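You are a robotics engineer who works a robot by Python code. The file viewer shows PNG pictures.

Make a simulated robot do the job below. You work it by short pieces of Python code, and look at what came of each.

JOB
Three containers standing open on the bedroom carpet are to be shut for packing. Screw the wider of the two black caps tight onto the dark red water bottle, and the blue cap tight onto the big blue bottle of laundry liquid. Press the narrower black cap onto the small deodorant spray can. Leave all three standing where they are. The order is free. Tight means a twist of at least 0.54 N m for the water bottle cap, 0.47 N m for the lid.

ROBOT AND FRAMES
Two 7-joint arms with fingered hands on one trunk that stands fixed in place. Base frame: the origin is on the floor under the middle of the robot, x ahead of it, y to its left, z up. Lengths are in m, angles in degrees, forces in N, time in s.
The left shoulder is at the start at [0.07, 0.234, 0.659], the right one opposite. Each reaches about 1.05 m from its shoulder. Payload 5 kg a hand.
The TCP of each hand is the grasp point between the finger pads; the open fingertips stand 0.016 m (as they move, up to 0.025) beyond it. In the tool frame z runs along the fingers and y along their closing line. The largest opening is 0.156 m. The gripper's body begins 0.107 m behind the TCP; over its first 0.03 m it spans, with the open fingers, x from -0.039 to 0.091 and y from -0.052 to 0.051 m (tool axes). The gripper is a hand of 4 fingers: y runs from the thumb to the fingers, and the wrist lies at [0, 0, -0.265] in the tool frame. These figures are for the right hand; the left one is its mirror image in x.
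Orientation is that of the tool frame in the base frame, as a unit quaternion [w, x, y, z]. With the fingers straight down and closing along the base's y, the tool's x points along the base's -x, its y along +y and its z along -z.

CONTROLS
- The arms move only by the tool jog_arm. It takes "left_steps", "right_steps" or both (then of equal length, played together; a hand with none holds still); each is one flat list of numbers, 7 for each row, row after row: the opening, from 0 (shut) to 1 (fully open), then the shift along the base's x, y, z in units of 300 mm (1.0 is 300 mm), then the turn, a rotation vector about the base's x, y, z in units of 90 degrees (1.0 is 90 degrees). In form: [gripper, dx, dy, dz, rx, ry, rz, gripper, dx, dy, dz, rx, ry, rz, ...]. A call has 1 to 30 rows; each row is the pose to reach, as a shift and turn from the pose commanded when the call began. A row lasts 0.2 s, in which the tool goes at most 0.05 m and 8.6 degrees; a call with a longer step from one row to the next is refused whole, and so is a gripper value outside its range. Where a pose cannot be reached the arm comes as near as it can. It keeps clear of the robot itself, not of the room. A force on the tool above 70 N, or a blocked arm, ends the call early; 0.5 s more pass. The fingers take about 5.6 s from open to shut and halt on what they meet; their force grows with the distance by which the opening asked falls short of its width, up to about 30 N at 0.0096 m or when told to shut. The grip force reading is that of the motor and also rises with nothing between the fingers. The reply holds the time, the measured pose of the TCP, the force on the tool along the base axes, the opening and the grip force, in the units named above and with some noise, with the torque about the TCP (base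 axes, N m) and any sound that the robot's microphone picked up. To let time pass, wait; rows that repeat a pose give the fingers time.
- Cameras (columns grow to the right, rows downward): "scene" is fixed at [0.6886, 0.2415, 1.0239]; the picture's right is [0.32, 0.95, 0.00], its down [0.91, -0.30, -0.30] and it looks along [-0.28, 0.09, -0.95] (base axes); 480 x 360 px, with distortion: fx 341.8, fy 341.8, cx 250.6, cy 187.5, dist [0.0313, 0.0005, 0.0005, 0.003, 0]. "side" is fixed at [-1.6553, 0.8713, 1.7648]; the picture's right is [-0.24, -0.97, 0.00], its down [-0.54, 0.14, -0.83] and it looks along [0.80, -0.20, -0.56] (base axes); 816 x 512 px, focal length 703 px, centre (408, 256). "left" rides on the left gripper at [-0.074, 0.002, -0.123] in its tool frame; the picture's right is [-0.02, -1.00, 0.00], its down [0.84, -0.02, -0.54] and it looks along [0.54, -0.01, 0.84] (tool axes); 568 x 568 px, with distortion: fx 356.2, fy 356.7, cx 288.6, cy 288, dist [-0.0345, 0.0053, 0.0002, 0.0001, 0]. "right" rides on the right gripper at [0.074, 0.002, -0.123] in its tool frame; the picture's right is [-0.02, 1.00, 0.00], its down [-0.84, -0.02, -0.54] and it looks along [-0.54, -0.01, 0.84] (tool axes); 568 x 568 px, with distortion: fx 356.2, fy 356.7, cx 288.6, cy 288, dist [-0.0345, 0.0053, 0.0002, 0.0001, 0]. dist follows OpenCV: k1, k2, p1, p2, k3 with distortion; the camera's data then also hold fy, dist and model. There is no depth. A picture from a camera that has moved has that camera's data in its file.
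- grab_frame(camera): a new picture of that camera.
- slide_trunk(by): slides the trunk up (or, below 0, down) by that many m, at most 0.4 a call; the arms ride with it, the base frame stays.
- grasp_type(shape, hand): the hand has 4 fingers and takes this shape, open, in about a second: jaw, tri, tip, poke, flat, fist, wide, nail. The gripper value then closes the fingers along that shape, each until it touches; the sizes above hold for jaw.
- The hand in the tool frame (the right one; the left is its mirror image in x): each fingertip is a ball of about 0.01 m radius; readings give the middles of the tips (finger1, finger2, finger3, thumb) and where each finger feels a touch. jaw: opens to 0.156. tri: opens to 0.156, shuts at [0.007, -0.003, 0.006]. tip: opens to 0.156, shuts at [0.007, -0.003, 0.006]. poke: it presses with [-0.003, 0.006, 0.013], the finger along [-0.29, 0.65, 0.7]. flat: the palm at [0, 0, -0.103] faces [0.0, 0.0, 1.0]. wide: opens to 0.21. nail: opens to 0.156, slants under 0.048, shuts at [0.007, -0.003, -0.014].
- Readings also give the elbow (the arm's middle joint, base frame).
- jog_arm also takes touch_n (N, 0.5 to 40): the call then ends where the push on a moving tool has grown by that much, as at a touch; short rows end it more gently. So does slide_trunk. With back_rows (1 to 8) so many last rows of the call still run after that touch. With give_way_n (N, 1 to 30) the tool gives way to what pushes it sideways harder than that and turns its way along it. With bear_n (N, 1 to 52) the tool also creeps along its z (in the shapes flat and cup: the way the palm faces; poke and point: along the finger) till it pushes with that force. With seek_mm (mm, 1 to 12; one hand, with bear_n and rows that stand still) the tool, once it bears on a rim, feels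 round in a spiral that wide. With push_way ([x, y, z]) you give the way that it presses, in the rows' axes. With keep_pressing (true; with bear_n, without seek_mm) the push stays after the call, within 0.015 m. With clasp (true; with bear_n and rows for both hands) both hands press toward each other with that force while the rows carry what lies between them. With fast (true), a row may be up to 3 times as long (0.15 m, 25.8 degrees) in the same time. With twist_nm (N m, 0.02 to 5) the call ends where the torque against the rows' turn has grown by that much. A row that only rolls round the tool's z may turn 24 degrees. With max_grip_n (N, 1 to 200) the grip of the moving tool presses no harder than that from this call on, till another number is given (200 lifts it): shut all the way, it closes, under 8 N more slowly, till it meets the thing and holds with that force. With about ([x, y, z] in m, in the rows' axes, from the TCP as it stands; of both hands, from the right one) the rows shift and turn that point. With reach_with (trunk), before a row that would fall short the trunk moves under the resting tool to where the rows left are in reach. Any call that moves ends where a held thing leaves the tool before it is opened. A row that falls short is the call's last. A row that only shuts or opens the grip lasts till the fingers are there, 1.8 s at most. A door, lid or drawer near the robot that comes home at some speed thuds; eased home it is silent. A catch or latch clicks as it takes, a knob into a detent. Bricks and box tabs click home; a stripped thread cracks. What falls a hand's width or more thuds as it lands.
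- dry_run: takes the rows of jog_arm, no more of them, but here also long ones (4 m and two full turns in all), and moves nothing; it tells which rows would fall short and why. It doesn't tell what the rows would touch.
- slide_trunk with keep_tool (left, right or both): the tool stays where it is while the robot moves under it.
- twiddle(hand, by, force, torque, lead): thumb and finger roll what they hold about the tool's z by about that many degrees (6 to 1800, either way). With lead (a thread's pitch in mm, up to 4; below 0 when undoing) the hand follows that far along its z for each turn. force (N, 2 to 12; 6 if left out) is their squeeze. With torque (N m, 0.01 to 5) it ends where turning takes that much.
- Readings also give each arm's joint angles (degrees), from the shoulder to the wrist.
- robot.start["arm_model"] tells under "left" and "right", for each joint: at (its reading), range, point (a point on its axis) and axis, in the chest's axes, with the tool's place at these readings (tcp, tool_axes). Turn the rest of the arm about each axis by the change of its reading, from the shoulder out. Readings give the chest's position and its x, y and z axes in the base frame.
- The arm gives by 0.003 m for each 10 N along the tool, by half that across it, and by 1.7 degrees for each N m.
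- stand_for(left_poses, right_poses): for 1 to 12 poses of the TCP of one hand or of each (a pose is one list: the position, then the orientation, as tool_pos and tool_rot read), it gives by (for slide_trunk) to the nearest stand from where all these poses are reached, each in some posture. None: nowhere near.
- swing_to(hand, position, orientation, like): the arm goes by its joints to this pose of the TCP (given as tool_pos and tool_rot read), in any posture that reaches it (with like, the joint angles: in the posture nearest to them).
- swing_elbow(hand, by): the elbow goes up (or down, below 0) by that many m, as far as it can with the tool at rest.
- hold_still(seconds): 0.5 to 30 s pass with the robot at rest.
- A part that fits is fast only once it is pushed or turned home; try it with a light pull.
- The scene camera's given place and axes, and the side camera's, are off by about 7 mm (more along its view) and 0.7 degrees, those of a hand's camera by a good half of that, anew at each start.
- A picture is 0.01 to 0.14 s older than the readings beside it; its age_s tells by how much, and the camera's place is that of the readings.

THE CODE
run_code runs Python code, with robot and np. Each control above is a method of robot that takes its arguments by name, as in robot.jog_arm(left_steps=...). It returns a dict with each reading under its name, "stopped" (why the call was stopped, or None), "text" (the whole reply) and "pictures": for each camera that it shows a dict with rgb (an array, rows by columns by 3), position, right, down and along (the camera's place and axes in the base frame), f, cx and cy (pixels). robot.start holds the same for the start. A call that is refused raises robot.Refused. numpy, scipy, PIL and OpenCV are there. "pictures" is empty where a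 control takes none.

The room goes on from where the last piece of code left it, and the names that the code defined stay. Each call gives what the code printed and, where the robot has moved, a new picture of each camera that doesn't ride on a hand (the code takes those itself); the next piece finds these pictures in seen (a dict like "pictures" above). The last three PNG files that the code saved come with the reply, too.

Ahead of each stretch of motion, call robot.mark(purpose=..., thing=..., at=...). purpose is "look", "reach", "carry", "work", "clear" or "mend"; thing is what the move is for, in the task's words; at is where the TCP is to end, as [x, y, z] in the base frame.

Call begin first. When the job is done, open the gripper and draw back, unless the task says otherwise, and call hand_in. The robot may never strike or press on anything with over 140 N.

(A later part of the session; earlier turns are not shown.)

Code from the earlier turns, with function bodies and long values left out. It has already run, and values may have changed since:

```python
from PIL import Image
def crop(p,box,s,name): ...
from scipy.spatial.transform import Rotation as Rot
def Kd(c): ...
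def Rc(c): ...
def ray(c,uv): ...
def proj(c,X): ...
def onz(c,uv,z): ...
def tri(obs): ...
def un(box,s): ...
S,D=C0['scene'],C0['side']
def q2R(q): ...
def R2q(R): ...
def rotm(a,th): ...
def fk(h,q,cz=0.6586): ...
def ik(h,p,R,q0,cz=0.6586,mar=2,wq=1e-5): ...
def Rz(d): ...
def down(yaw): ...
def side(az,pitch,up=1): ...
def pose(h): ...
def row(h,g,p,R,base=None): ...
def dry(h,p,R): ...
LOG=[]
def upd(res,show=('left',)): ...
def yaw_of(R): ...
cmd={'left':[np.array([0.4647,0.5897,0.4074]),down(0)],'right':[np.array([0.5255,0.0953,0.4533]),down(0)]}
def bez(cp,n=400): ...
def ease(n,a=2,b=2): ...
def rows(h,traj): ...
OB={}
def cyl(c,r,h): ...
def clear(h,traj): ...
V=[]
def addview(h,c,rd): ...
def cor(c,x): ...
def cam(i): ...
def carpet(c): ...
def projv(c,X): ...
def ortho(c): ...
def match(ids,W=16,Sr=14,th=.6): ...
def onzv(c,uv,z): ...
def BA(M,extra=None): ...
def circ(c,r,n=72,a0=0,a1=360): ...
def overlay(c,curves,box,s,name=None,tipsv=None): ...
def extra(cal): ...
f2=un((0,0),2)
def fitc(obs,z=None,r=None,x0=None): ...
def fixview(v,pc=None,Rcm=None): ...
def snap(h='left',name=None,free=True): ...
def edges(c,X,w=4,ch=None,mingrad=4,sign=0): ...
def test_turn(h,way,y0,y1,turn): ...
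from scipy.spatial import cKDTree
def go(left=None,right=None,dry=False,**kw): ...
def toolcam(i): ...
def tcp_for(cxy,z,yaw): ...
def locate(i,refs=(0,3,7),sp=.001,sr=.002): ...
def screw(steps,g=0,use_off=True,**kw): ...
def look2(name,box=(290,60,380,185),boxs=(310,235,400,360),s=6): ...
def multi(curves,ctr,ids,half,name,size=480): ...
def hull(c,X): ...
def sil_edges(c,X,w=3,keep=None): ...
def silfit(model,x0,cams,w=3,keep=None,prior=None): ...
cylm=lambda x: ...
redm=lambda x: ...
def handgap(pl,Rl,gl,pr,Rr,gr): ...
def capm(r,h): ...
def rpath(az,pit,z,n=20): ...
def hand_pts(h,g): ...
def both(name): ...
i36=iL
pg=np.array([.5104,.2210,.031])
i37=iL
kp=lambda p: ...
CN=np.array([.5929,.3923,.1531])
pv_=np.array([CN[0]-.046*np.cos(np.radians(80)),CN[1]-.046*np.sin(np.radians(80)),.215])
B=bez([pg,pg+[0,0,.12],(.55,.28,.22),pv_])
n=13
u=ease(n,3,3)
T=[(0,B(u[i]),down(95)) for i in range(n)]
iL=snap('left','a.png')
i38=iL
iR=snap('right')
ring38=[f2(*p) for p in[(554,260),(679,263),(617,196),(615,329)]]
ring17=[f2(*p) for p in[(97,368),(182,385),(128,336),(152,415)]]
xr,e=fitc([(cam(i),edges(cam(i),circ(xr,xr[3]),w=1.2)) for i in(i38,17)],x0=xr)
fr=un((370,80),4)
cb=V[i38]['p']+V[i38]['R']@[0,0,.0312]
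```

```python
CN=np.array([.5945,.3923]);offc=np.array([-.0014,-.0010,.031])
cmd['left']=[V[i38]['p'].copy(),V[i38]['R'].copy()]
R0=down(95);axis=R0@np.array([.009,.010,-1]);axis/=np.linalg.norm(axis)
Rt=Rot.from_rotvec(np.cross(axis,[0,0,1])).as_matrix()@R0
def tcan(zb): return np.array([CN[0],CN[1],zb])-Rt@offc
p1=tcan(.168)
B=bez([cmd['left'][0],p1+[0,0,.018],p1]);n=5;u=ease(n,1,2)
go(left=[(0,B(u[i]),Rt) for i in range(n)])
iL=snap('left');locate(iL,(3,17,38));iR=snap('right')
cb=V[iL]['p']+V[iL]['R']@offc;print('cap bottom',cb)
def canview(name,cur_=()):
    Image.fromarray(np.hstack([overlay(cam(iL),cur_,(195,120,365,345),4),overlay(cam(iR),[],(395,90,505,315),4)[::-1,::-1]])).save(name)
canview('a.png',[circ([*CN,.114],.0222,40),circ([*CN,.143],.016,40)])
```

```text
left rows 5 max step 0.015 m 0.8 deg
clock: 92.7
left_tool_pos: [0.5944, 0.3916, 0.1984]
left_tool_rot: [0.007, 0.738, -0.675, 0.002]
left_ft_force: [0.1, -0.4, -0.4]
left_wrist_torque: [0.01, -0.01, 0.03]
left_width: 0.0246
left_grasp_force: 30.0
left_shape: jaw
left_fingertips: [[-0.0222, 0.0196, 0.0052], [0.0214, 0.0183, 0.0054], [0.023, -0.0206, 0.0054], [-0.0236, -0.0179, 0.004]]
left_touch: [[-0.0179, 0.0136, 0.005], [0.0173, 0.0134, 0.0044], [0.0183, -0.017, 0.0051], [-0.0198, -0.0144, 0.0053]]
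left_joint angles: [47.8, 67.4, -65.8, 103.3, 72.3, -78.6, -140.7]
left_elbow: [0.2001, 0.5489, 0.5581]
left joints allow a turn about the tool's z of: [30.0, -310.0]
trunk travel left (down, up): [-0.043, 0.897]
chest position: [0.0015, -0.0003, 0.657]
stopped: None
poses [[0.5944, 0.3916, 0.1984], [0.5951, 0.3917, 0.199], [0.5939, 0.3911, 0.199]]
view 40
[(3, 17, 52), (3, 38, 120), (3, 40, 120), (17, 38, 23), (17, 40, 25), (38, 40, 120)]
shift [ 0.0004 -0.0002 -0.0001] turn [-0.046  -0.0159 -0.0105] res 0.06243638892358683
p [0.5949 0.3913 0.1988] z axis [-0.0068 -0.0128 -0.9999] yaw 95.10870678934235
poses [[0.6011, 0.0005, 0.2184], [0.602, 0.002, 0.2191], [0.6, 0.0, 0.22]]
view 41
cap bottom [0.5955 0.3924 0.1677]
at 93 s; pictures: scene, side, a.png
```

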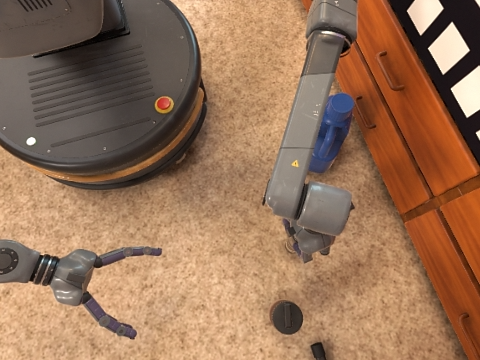

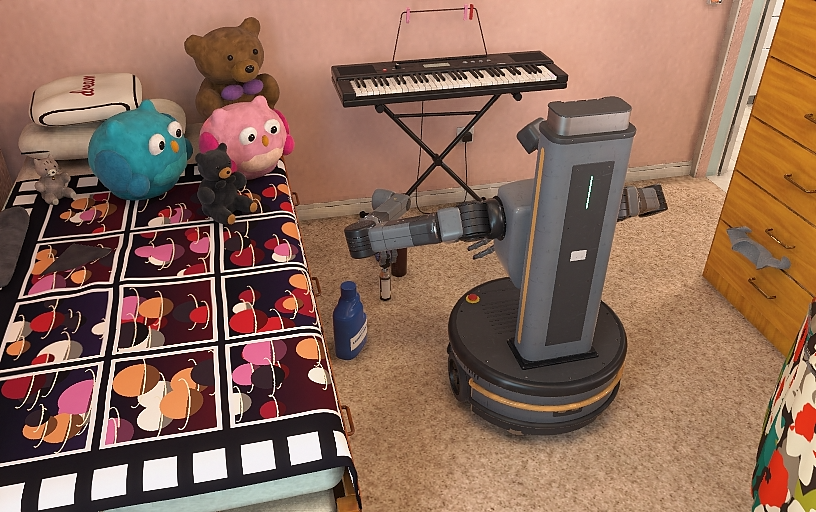

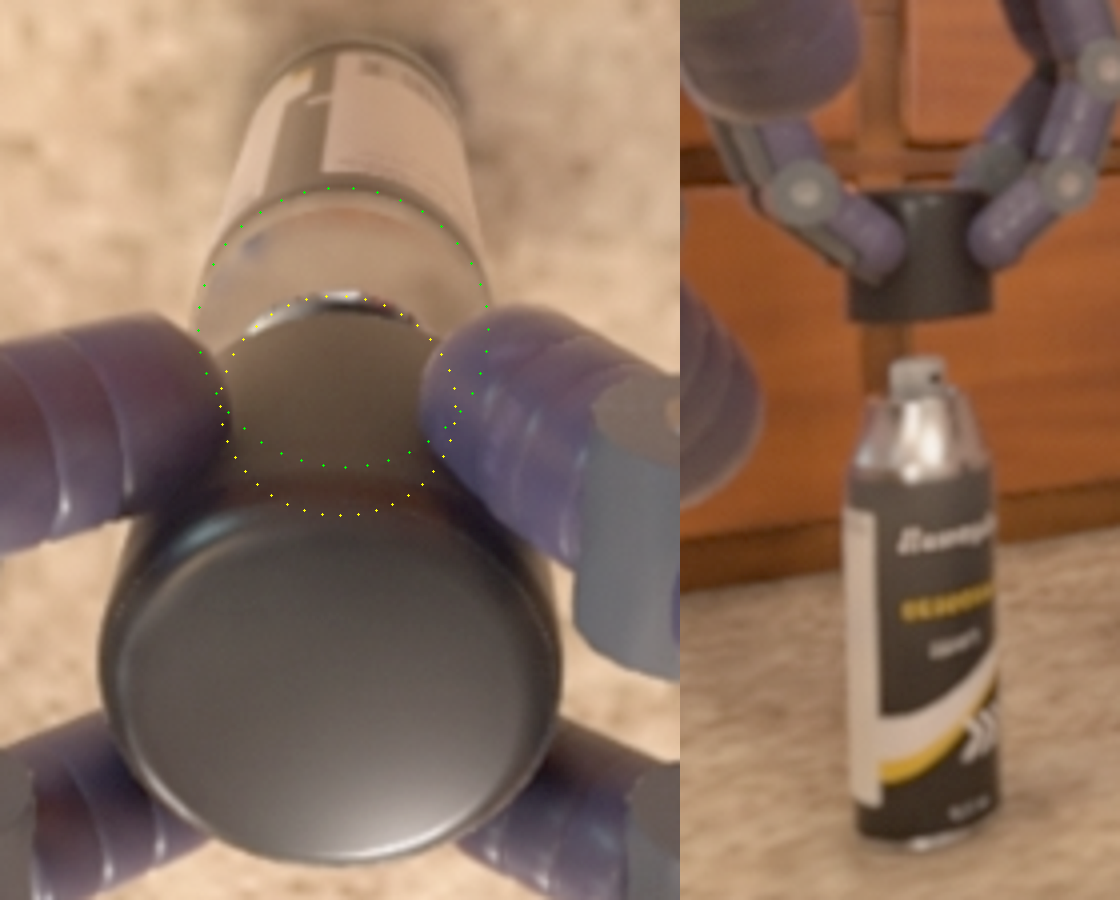

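```python
cmd['left']=[V[iL]['p'].copy(),V[iL]['R'].copy()];CN=np.array([.5945,.3925])
res=go(left=[(0,tcan(z),Rt) for z in np.arange(.164,.108,-.0049)],touch_n=3)
iL=snap('left',free=False);locate(iL,(3,17,38));iR=snap('right')
cb=V[iL]['p']+V[iL]['R']@offc;print('cap bottom',cb)
canview('a.png',[circ([*CN,.114],.0222,40),circ([*CN,.005],.0222,40)])
```

```text
left rows 12 max step 0.005 m 0.2 deg
clock: 95.4
left_tool_pos: [0.5929, 0.3926, 0.1542]
left_tool_rot: [0.007, 0.738, -0.675, 0.002]
left_ft_force: [-0.6, -0.2, 1.0]
left_wrist_torque: [-0.01, 0.01, 0.0]
left_width: 0.025
left_grasp_force: 30.4
left_shape: jaw
left_fingertips: [[-0.0222, 0.0196, 0.0052], [0.0214, 0.0183, 0.0054], [0.023, -0.0206, 0.0054], [-0.0235, -0.0188, 0.0041]]
left_touch: [[-0.0182, 0.0145, 0.0045], [0.0177, 0.0144, 0.0051], [0.0181, -0.0153, 0.0052], [-0.0185, -0.0153, 0.0053]]
left_joint angles: [46.2, 65.2, -68.7, 99.6, 70.2, -74.2, -141.2]
left_elbow: [0.2053, 0.5417, 0.546]
left joints allow a turn about the tool's z of: [30.0, -360.0]
trunk travel left (down, up): [-0.044, 0.896]
chest position: [0.0014, -0.0004, 0.6577]
stopped in row 11 (left hand): the force on the tool changed by as much as was asked; the commanded pose now lies on the row's line, as far along as the tool got
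stopped: stopped in row 11 (left hand): the force on the tool changed by as much as was asked; the commanded pose now lies on the row's line, as far along as the tool got
poses [[0.5929, 0.3926, 0.1542], [0.5932, 0.3918, 0.1545]]
view 42
[(3, 17, 52), (3, 38, 120), (3, 42, 120), (17, 38, 23), (17, 42, 19), (38, 42, 120)]
shift [ 0.0005 -0.0001 -0.0002] turn [ 0.0255  0.0082 -0.0496] res 0.057473849559258605
p [0.5936 0.3921 0.1541] z axis [-0.0068 -0.013  -0.9999] yaw 95.13297811267466
poses [[0.601, 0.0006, 0.2183], [0.6019, 0.0021, 0.219], [0.6, 0.0, 0.22]]
view 43
cap bottom [0.5942 0.3932 0.1231]
at 95 s; pictures: scene, side, a.png
```

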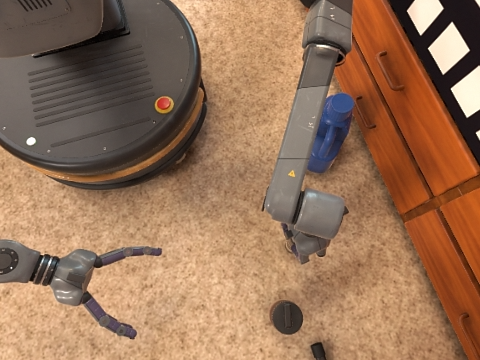

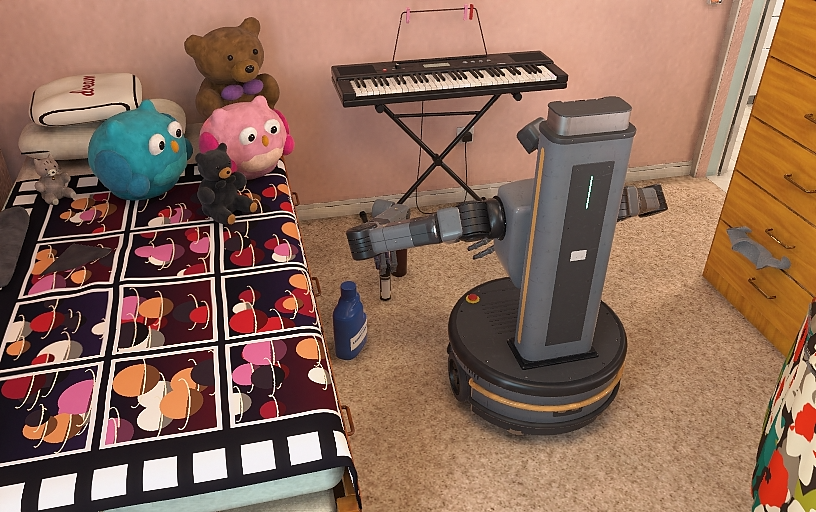

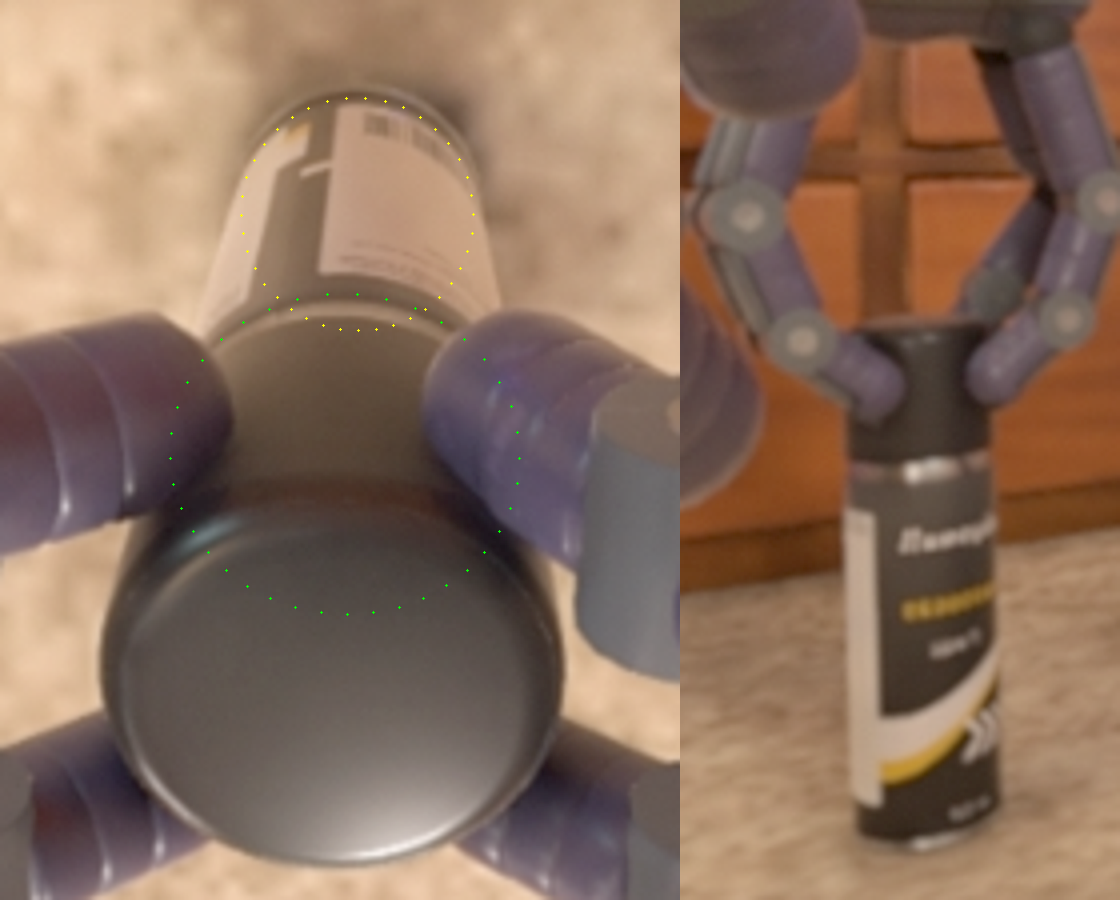

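```python
cmd['left']=[V[iL]['p'].copy(),V[iL]['R'].copy()];iPre=iL
robot.mark(purpose='work',thing='narrower black cap',at=[.5936,.3921,.149])
res=go(left=[(0,*cmd['left'])]*7,bear_n=28)
iL=snap('left',free=False);locate(iL,(3,17,38));iR=snap('right')
cb=V[iL]['p']+V[iL]['R']@offc;print('cap bottom',cb)
canview('a.png',[circ([*CN,.114],.0222,40),circ([*CN,.005],.0222,40)])
```

```text
left rows 7 max step 0.000 m 0.0 deg
clock: 97.0
left_tool_pos: [0.5948, 0.3936, 0.1513]
left_tool_rot: [0.006, 0.738, -0.675, 0.001]
left_ft_force: [-5.0, 1.1, 26.6]
left_mean force: [-3.84, 0.25, 21.09]
left_wrist_torque: [-0.04, 0.17, -0.07]
left_width: 0.0258
left_grasp_force: 30.0
left_shape: jaw
left_fingertips: [[-0.0215, 0.0192, 0.0037], [0.022, 0.0178, 0.0045], [0.023, -0.0206, 0.0054], [-0.0239, -0.0183, 0.0035]]
left_touch: [[-0.0185, 0.0143, 0.0053], [0.0176, 0.0151, 0.004], [0.0186, -0.0163, 0.0057], [-0.02, -0.0136, 0.0043]]
left_joint angles: [46.1, 64.5, -68.7, 98.8, 69.9, -74.2, -141.4]
left_elbow: [0.2073, 0.5383, 0.5416]
left joints allow a turn about the tool's z of: [30.0, -360.0]
trunk travel left (down, up): [-0.044, 0.896]
chest position: [-0.0012, -0.0008, 0.6567]
heard: snap
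stopped: None
poses [[0.5948, 0.3936, 0.1513], [0.5961, 0.3925, 0.1522]]
view 44
[(3, 17, 52), (3, 38, 120), (3, 44, 120), (17, 38, 23), (17, 44, 17), (38, 44, 120)]
shift [ 0.0001 -0.0012  0.0002] turn [ 0.02   0.006 -0.049] res 0.05944695015056012
p [0.5955 0.3918 0.1519] z axis [-0.0065 -0.0096 -0.9999] yaw 95.08864981594489
poses [[0.6015, 0.0013, 0.2197], [0.6019, -0.0001, 0.2212], [0.6, 0.0, 0.22]]
view 45
cap bottom [0.5962 0.393  0.1209]
at 97 s; pictures: scene, side, a.png
```

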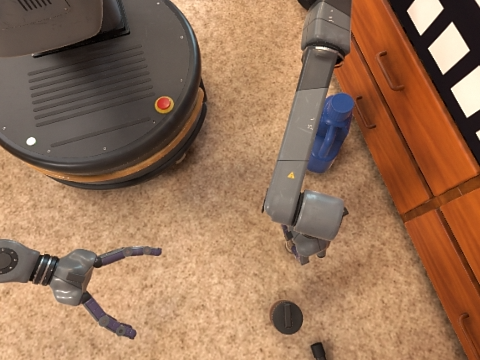

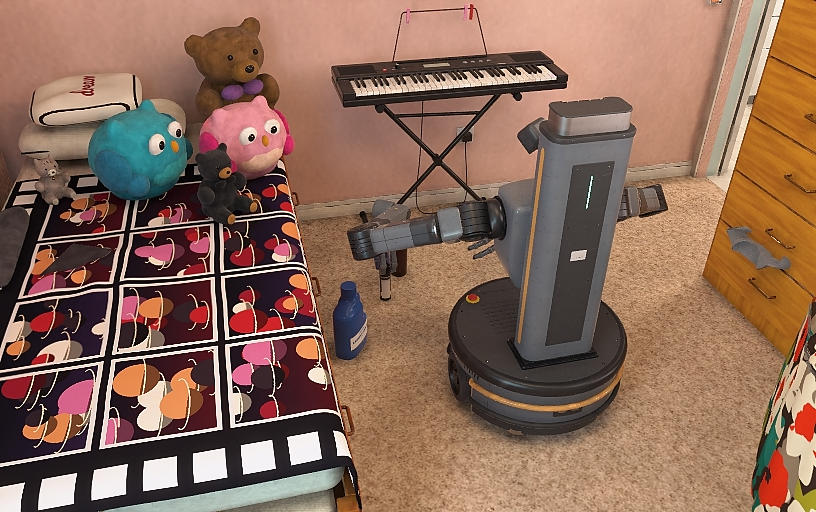

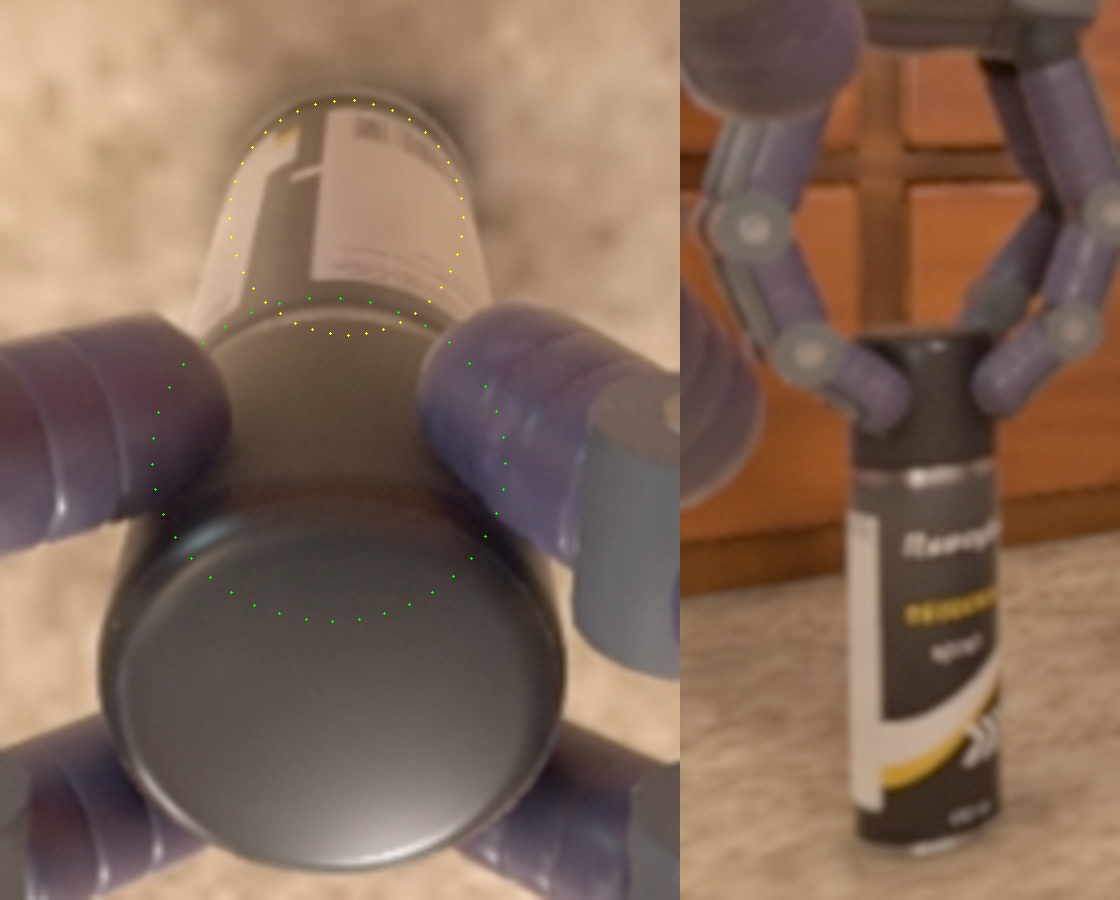

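```python
cmd['left']=[np.array([*V[iPre]['p'][:2],.144]),V[iPre]['R'].copy()];p0,R0=cmd['left']
robot.mark(purpose='work',thing='narrower black cap',at=[.5936,.3921,.158])
res=go(left=[(0,p0+[0,0,d],R0) for d in(.005,.010,.0135,.015,.015)])
iL=snap('left',free=False);locate(iL,(3,17,38));iR=snap('right')
Image.fromarray(np.hstack([overlay(cam(i),[],(405,90,485,290),5)[::-1,::-1] for i in(43,45,iR)])).save('a.png')
```

```text
left rows 5 max step 0.005 m 0.0 deg
clock: 98.1
left_tool_pos: [0.5919, 0.3918, 0.1521]
left_tool_rot: [0.008, 0.738, -0.674, 0.0]
left_ft_force: [1.2, 0.7, -0.9]
left_wrist_torque: [-0.07, -0.09, 0.03]
left_width: 0.0257
left_grasp_force: 30.4
left_shape: jaw
left_fingertips: [[-0.0221, 0.0196, 0.0048], [0.0226, 0.0182, 0.0052], [0.023, -0.0206, 0.0054], [-0.0239, -0.0183, 0.0035]]
left_touch: [[-0.0181, 0.0143, 0.0055], [0.0176, 0.0141, 0.0054], [0.0185, -0.0167, 0.0052], [-0.0202, -0.0137, 0.0037]]
left_joint angles: [46.0, 65.0, -68.6, 99.5, 70.0, -74.4, -141.1]
left_elbow: [0.2062, 0.5384, 0.5439]
left joints allow a turn about the tool's z of: [30.0, -360.0]
trunk travel left (down, up): [-0.044, 0.896]
chest position: [0.0003, -0.0001, 0.6565]
stopped: None
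poses [[0.5919, 0.3918, 0.1521], [0.5939, 0.3918, 0.1527]]
view 46
[(3, 17, 52), (3, 38, 120), (3, 46, 120), (17, 38, 23), (17, 46, 18), (38, 46, 120)]
shift [ 0.0008 -0.      0.0004] turn [ 0.063  -0.0245 -0.0228] res 0.07268553152259272
p [0.5937 0.3918 0.1528] z axis [-0.0093 -0.0105 -0.9999] yaw 95.1788710593105
poses [[0.6032, 0.0008, 0.2188], [0.6022, 0.0009, 0.2212], [0.6, 0.0, 0.22]]
view 47
at 98 s; pictures: scene, side, a.png
```

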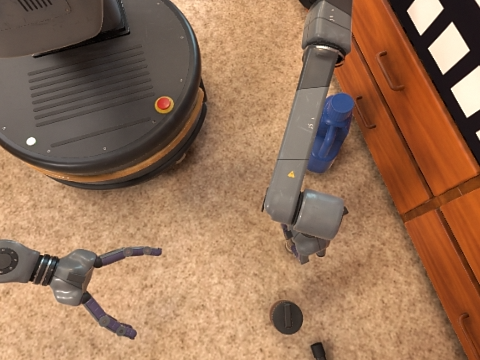

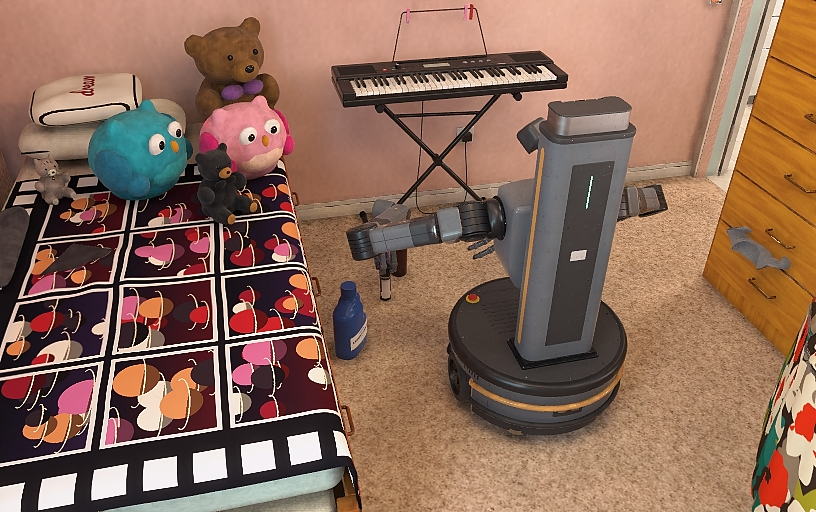

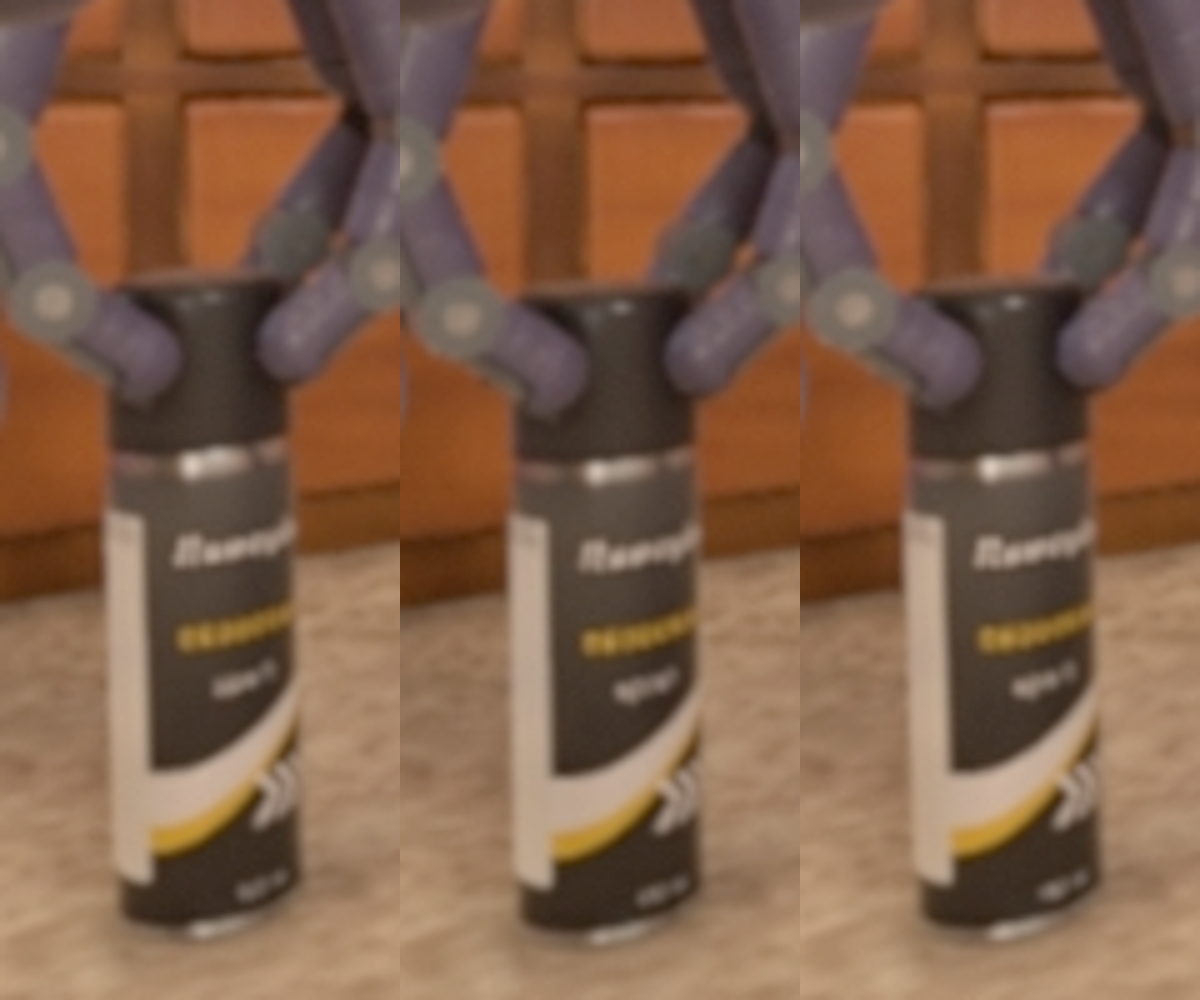

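```python
cmd['left']=[V[iL]['p'].copy(),V[iL]['R'].copy()];p0,R0=cmd['left']
res=go(left=[(0,p0+[0,0,d],R0) for d in(.003,.005,.005)])
iL=snap('left',free=False);locate(iL,(3,17,38));iR=snap('right')
Image.fromarray(np.hstack([overlay(cam(i),[],(405,90,485,290),5)[::-1,::-1] for i in(47,iR)]+[overlay(cam(i),[],(240,130,320,330),5) for i in(46,iL)])).save('a.png')
```

```text
left rows 3 max step 0.003 m 0.0 deg
clock: 98.8
left_tool_pos: [0.5921, 0.3921, 0.1561]
left_tool_rot: [0.007, 0.739, -0.674, -0.001]
left_ft_force: [0.5, 0.2, -0.5]
left_wrist_torque: [0.02, -0.01, -0.01]
left_width: 0.0257
left_grasp_force: 29.6
left_shape: jaw
left_fingertips: [[-0.0221, 0.0196, 0.0048], [0.0226, 0.0182, 0.0052], [0.023, -0.0206, 0.0054], [-0.0239, -0.0183, 0.0035]]
left_touch: [[-0.018, 0.0141, 0.005], [0.018, 0.0137, 0.0046], [0.0177, -0.0164, 0.0053], [-0.0202, -0.0143, 0.0041]]
left_joint angles: [46.2, 65.2, -68.4, 100.0, 70.1, -75.0, -140.9]
left_elbow: [0.2036, 0.5404, 0.5464]
left joints allow a turn about the tool's z of: [30.0, -360.0]
trunk travel left (down, up): [-0.044, 0.896]
chest position: [0.0003, -0.0001, 0.6566]
stopped: None
poses [[0.5921, 0.3921, 0.1561], [0.5924, 0.3916, 0.1567]]
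view 48
[(3, 17, 52), (3, 38, 120), (3, 48, 120), (17, 38, 23), (17, 48, 19), (38, 48, 120)]
shift [ 0.0006 -0.0007  0.0008] turn [-0.0373  0.0102 -0.0805] res 0.06517276448239628
p [0.5928 0.3911 0.1572] z axis [-0.0109 -0.0094 -0.9999] yaw 95.14919080267839
poses [[0.6031, 0.001, 0.2185], [0.6022, 0.001, 0.221], [0.6, 0.0, 0.22]]
view 49
at 99 s; pictures: scene, side, a.png
```

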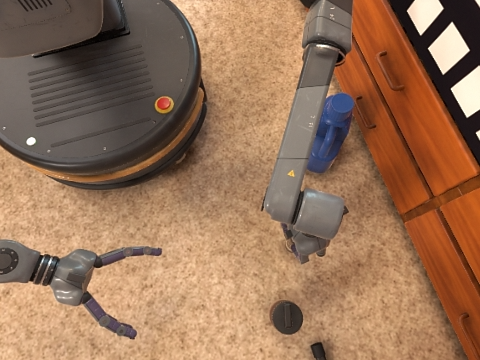

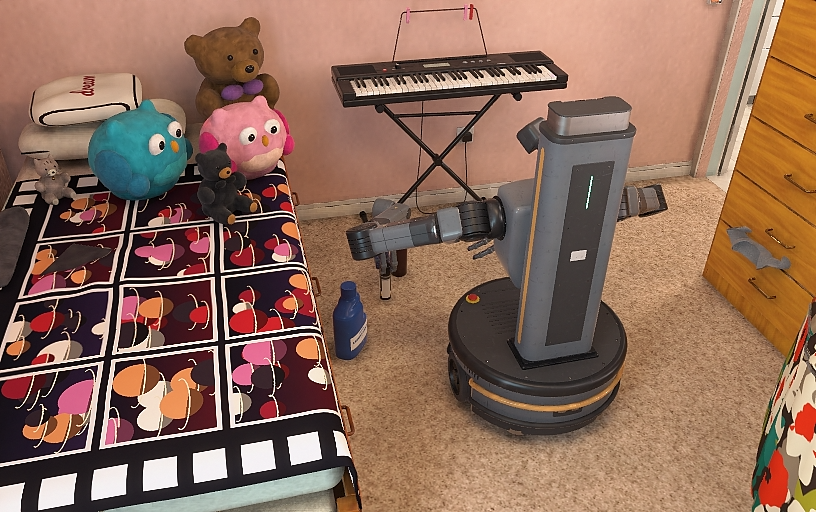

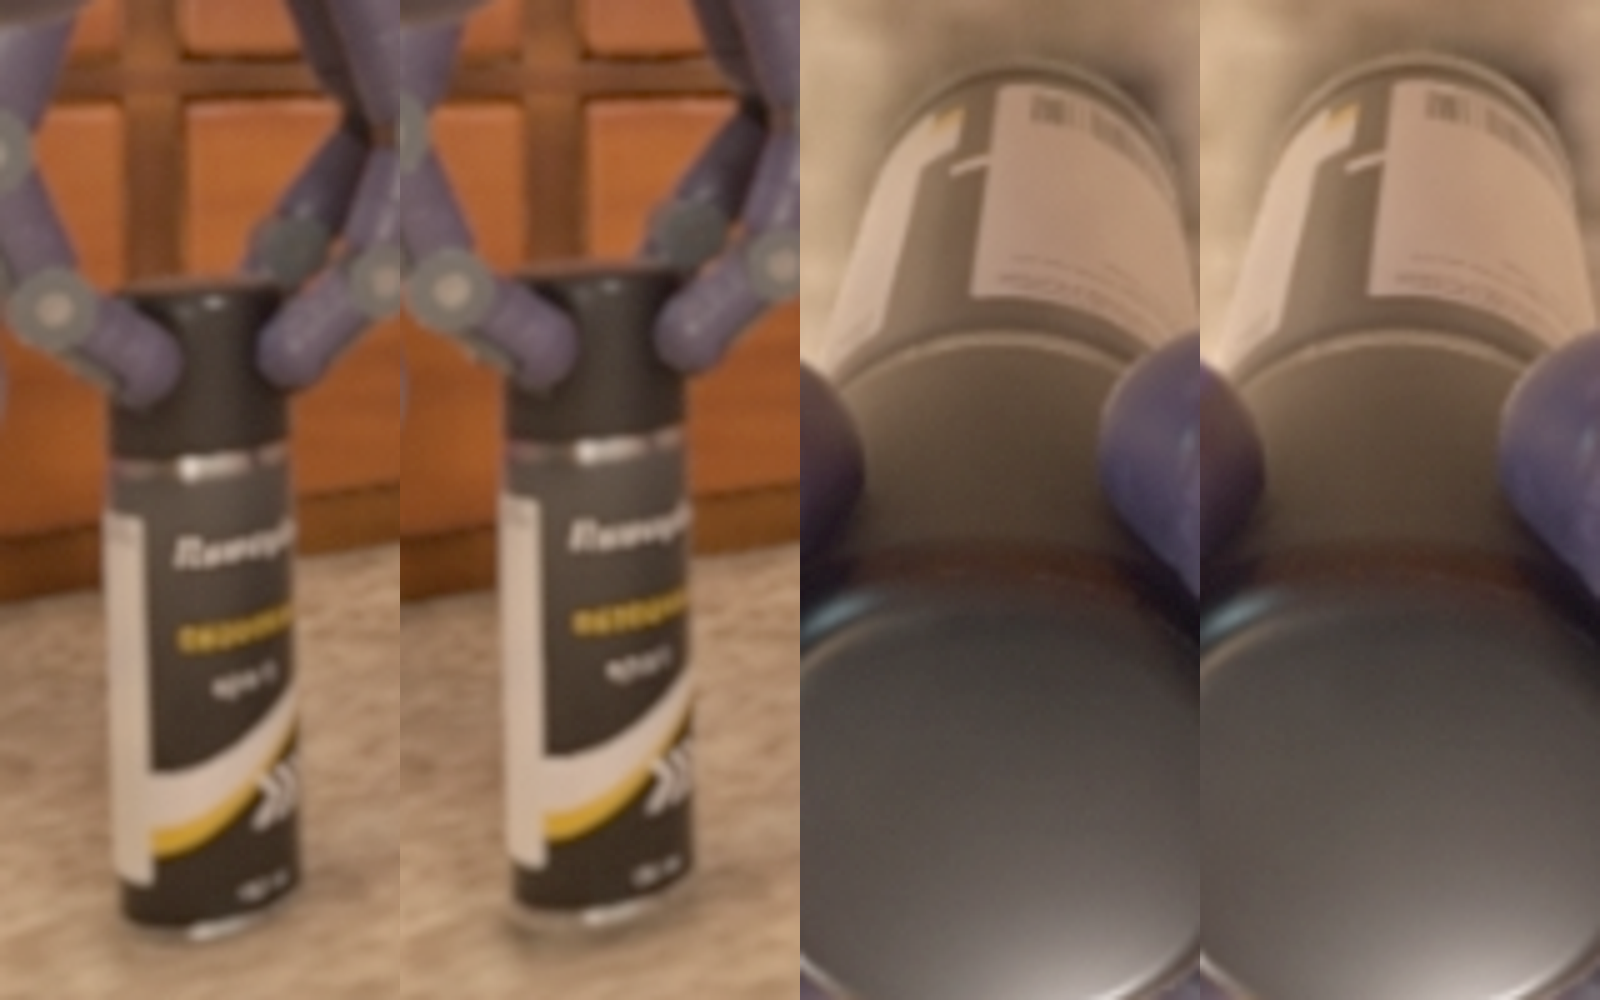

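```python
cmd['left']=[V[iL]['p'].copy(),V[iL]['R'].copy()];p0,R0=cmd['left']
robot.mark(purpose='carry',thing='deodorant spray can',at=[.5935,.392,.152])
res=go(left=[(0,p0+[.0007,.0005,-d],R0) for d in(.002,.004,.0055,.007,.0085)],touch_n=2.5)
if res['stopped'] or res['left_ft_force'][2]>1:
    cmd['left']=list(pose('left'));p0,R0=cmd['left'];pe=np.array([.56,.39,.33])
    B=bez([p0,p0+[0,0,.12],pe]);n=10;u=ease(n,3,3)
    T=[(.42,p0,R0)]+[(.42+.035*(i+1),B(u[i]),R0) for i in range(n)]
    robot.mark(purpose='clear',thing='deodorant spray can',at=[float(x) for x in pe])
    go(left=T)
    iL=snap('left',free=False);iR=snap('right')
    Image.fromarray(np.hstack([overlay(cam(iL),[],(130,20,430,320),3),overlay(cam(iR),[],(230,50,530,350),3)[::-1,::-1]])).save('a.png')
    s1=robot.grab_frame(camera='scene')['pictures']['scene'];s2=robot.grab_frame(camera='side')['pictures']['side']
    Image.fromarray(np.hstack([overlay(c_,[],(210,80,380,360),3.5) for c_ in(S,s1)])).save('b.png')
    Image.fromarray(np.hstack([overlay(c_,[],(320,215,450,370),5) for c_ in(D,s2)])).save('c.png')
print([(x.get('clock'),x.get('heard')) for x in LOG if 'heard' in x['text']])
```

```text
left rows 5 max step 0.002 m 0.0 deg
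clock: 100.3
left_tool_pos: [0.5927, 0.3934, 0.1526]
left_tool_rot: [0.008, 0.739, -0.674, -0.001]
left_ft_force: [-0.4, 0.5, 0.5]
left_wrist_torque: [-0.04, 0.03, 0.0]
left_width: 0.0257
left_grasp_force: 30.0
left_shape: jaw
left_fingertips: [[-0.0221, 0.0196, 0.0048], [0.0226, 0.0182, 0.0052], [0.023, -0.0206, 0.0054], [-0.0239, -0.0183, 0.0035]]
left_touch: [[-0.0178, 0.0142, 0.0046], [0.0182, 0.0139, 0.0053], [0.0181, -0.0165, 0.0051], [-0.0202, -0.014, 0.0039]]
left_joint angles: [46.0, 64.8, -68.5, 99.3, 70.0, -74.7, -141.2]
left_elbow: [0.2034, 0.5404, 0.5473]
left joints allow a turn about the tool's z of: [30.0, -360.0]
trunk travel left (down, up): [-0.044, 0.896]
chest position: [0.0003, -0.0001, 0.6566]
stopped in row 5 (left hand): the force on the tool changed by as much as was asked; the commanded pose now lies on the row's line, as far along as the tool got
stopped: stopped in row 5 (left hand): the force on the tool changed by as much as was asked; the commanded pose now lies on the row's line, as far along as the tool got
left rows 11 max step 0.026 m 0.0 deg
clock: 103.8
left_tool_pos: [0.5599, 0.3897, 0.3294]
left_tool_rot: [0.006, 0.737, -0.675, 0.0]
left_ft_force: [-0.5, 0.0, -0.2]
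left_wrist_torque: [-0.02, 0.03, 0.02]
left_width: 0.1189
left_grasp_force: 0.1
left_shape: jaw
left_fingertips: [[-0.0221, 0.0686, 0.0073], [0.0221, 0.0696, 0.0072], [0.023, -0.0685, 0.0071], [-0.0222, -0.0692, 0.0067]]
left_joint angles: [53.0, 76.8, -58.5, 116.5, 81.6, -89.5, -137.4]
left_elbow: [0.1647, 0.5684, 0.6048]
left joints allow a turn about the tool's z of: [30.0, -310.0]
trunk travel left (down, up): [-0.044, 0.896]
chest position: [0.0003, -0.0001, 0.6566]
stopped: None
poses [[0.5599, 0.3897, 0.3294], [0.5617, 0.388, 0.3303]]
view 50
poses [[0.6032, 0.0009, 0.2183], [0.6022, 0.0009, 0.2208], [0.6, 0.0, 0.22]]
view 51
[(97.0, 'snap')]
at 104 s; pictures: scene, side, a.png, b.png, c.png
```

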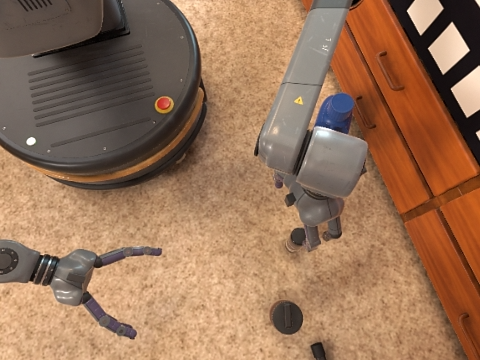

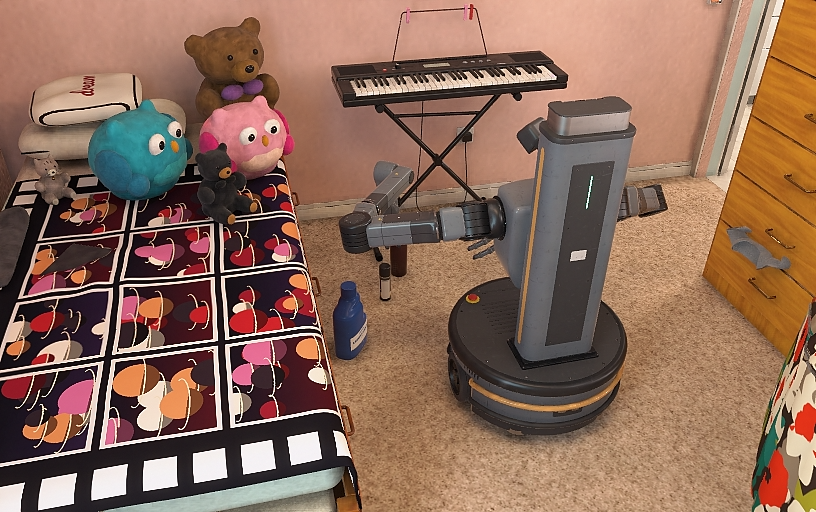

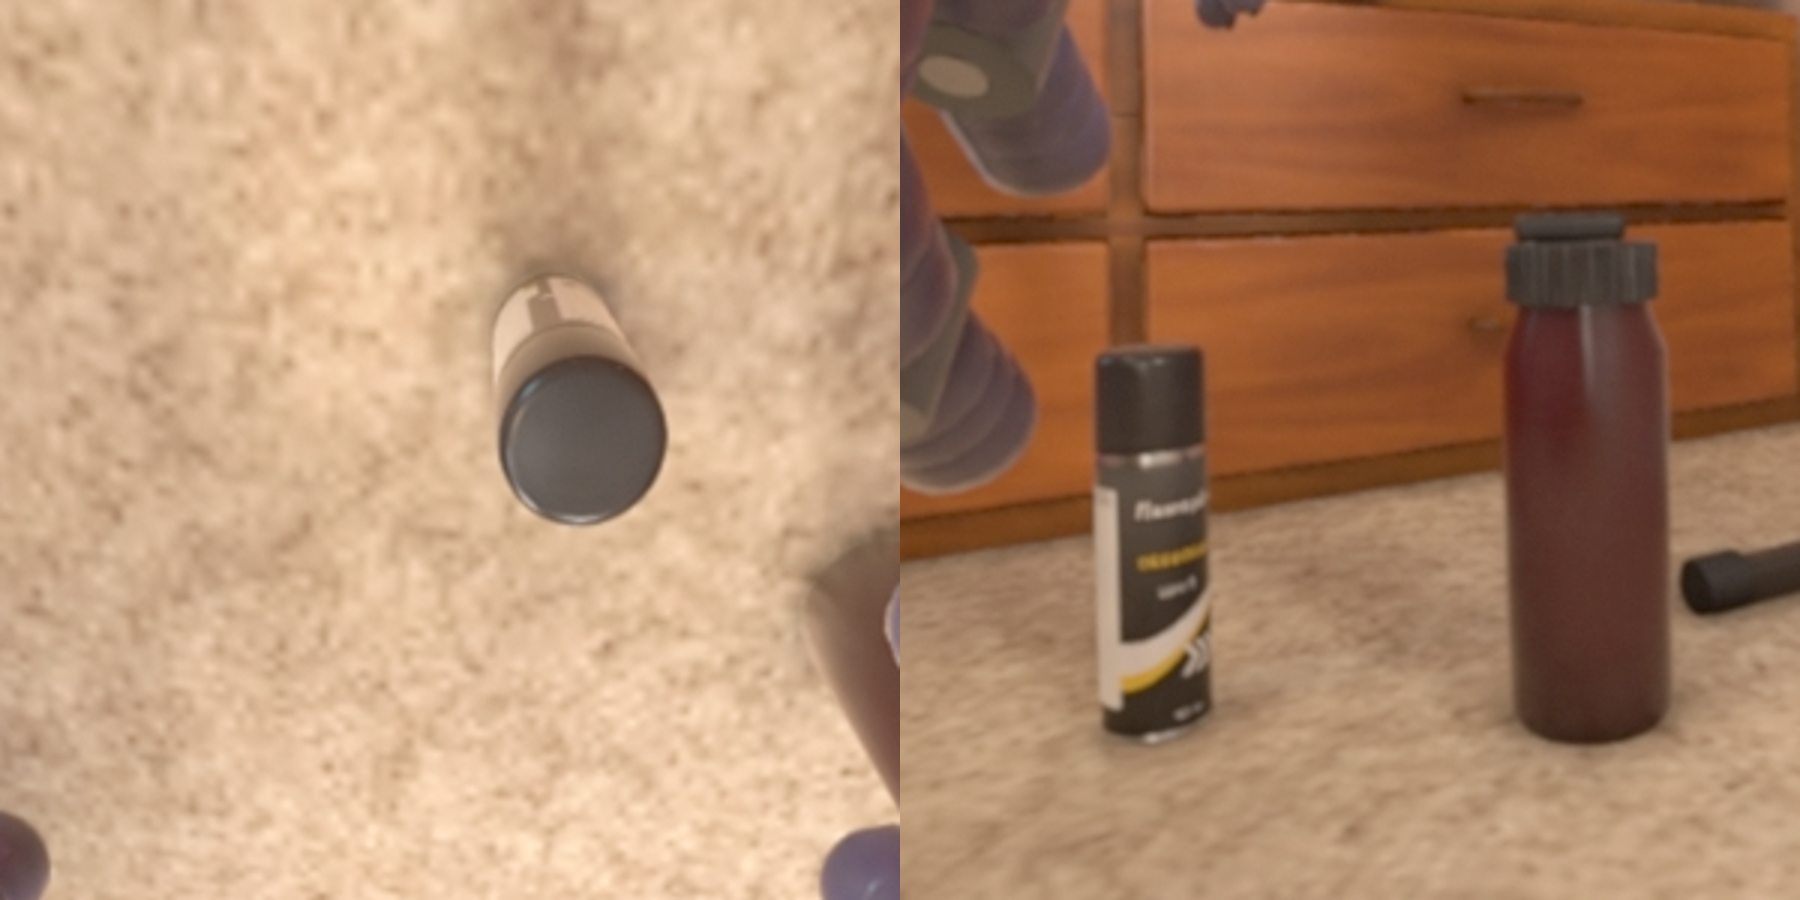

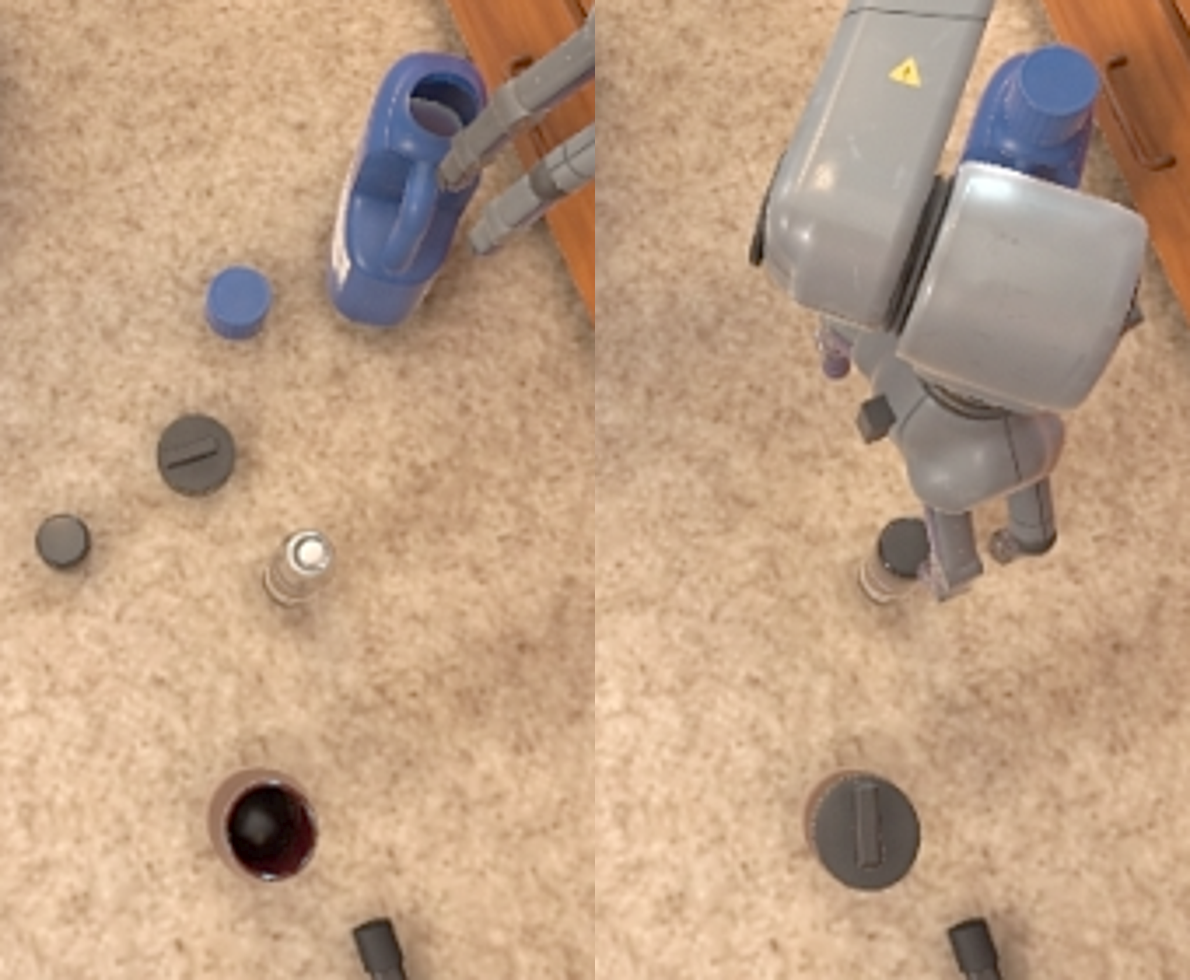

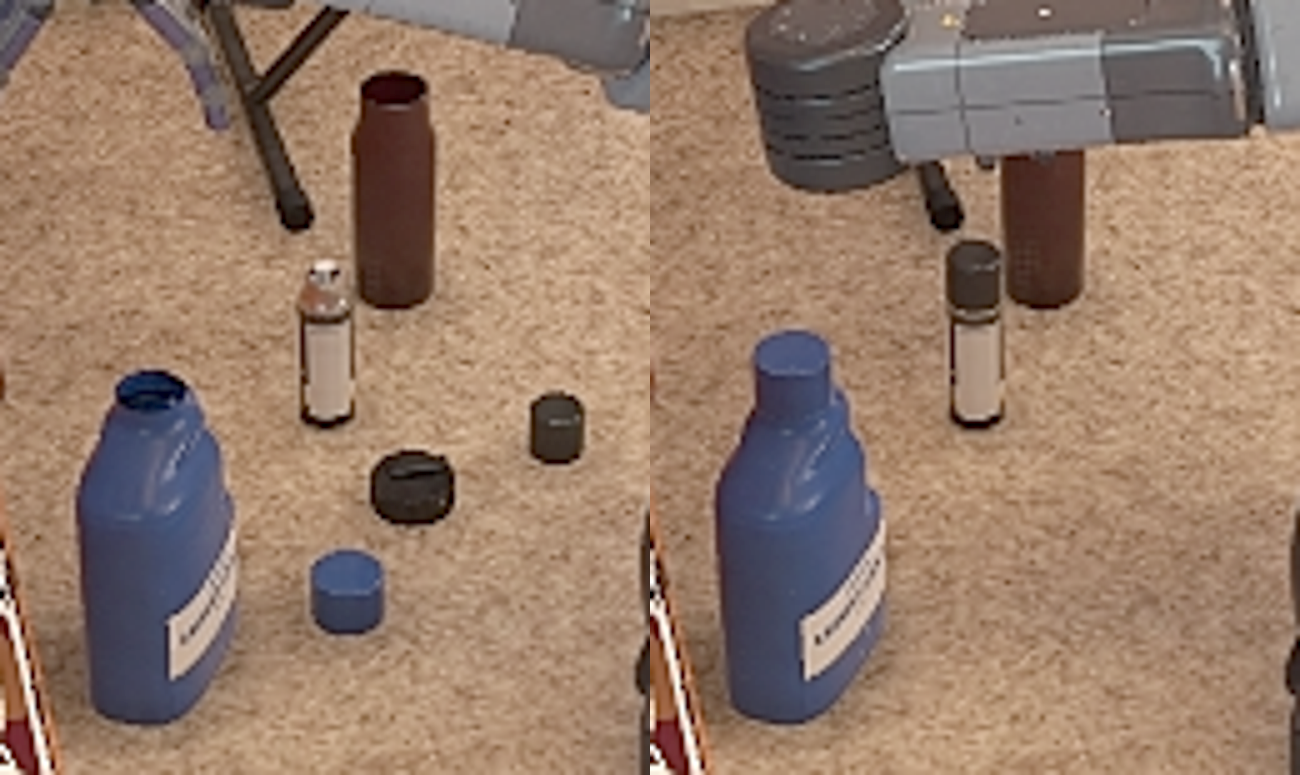

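Request:
hand_in()

```text
Handed in.
```

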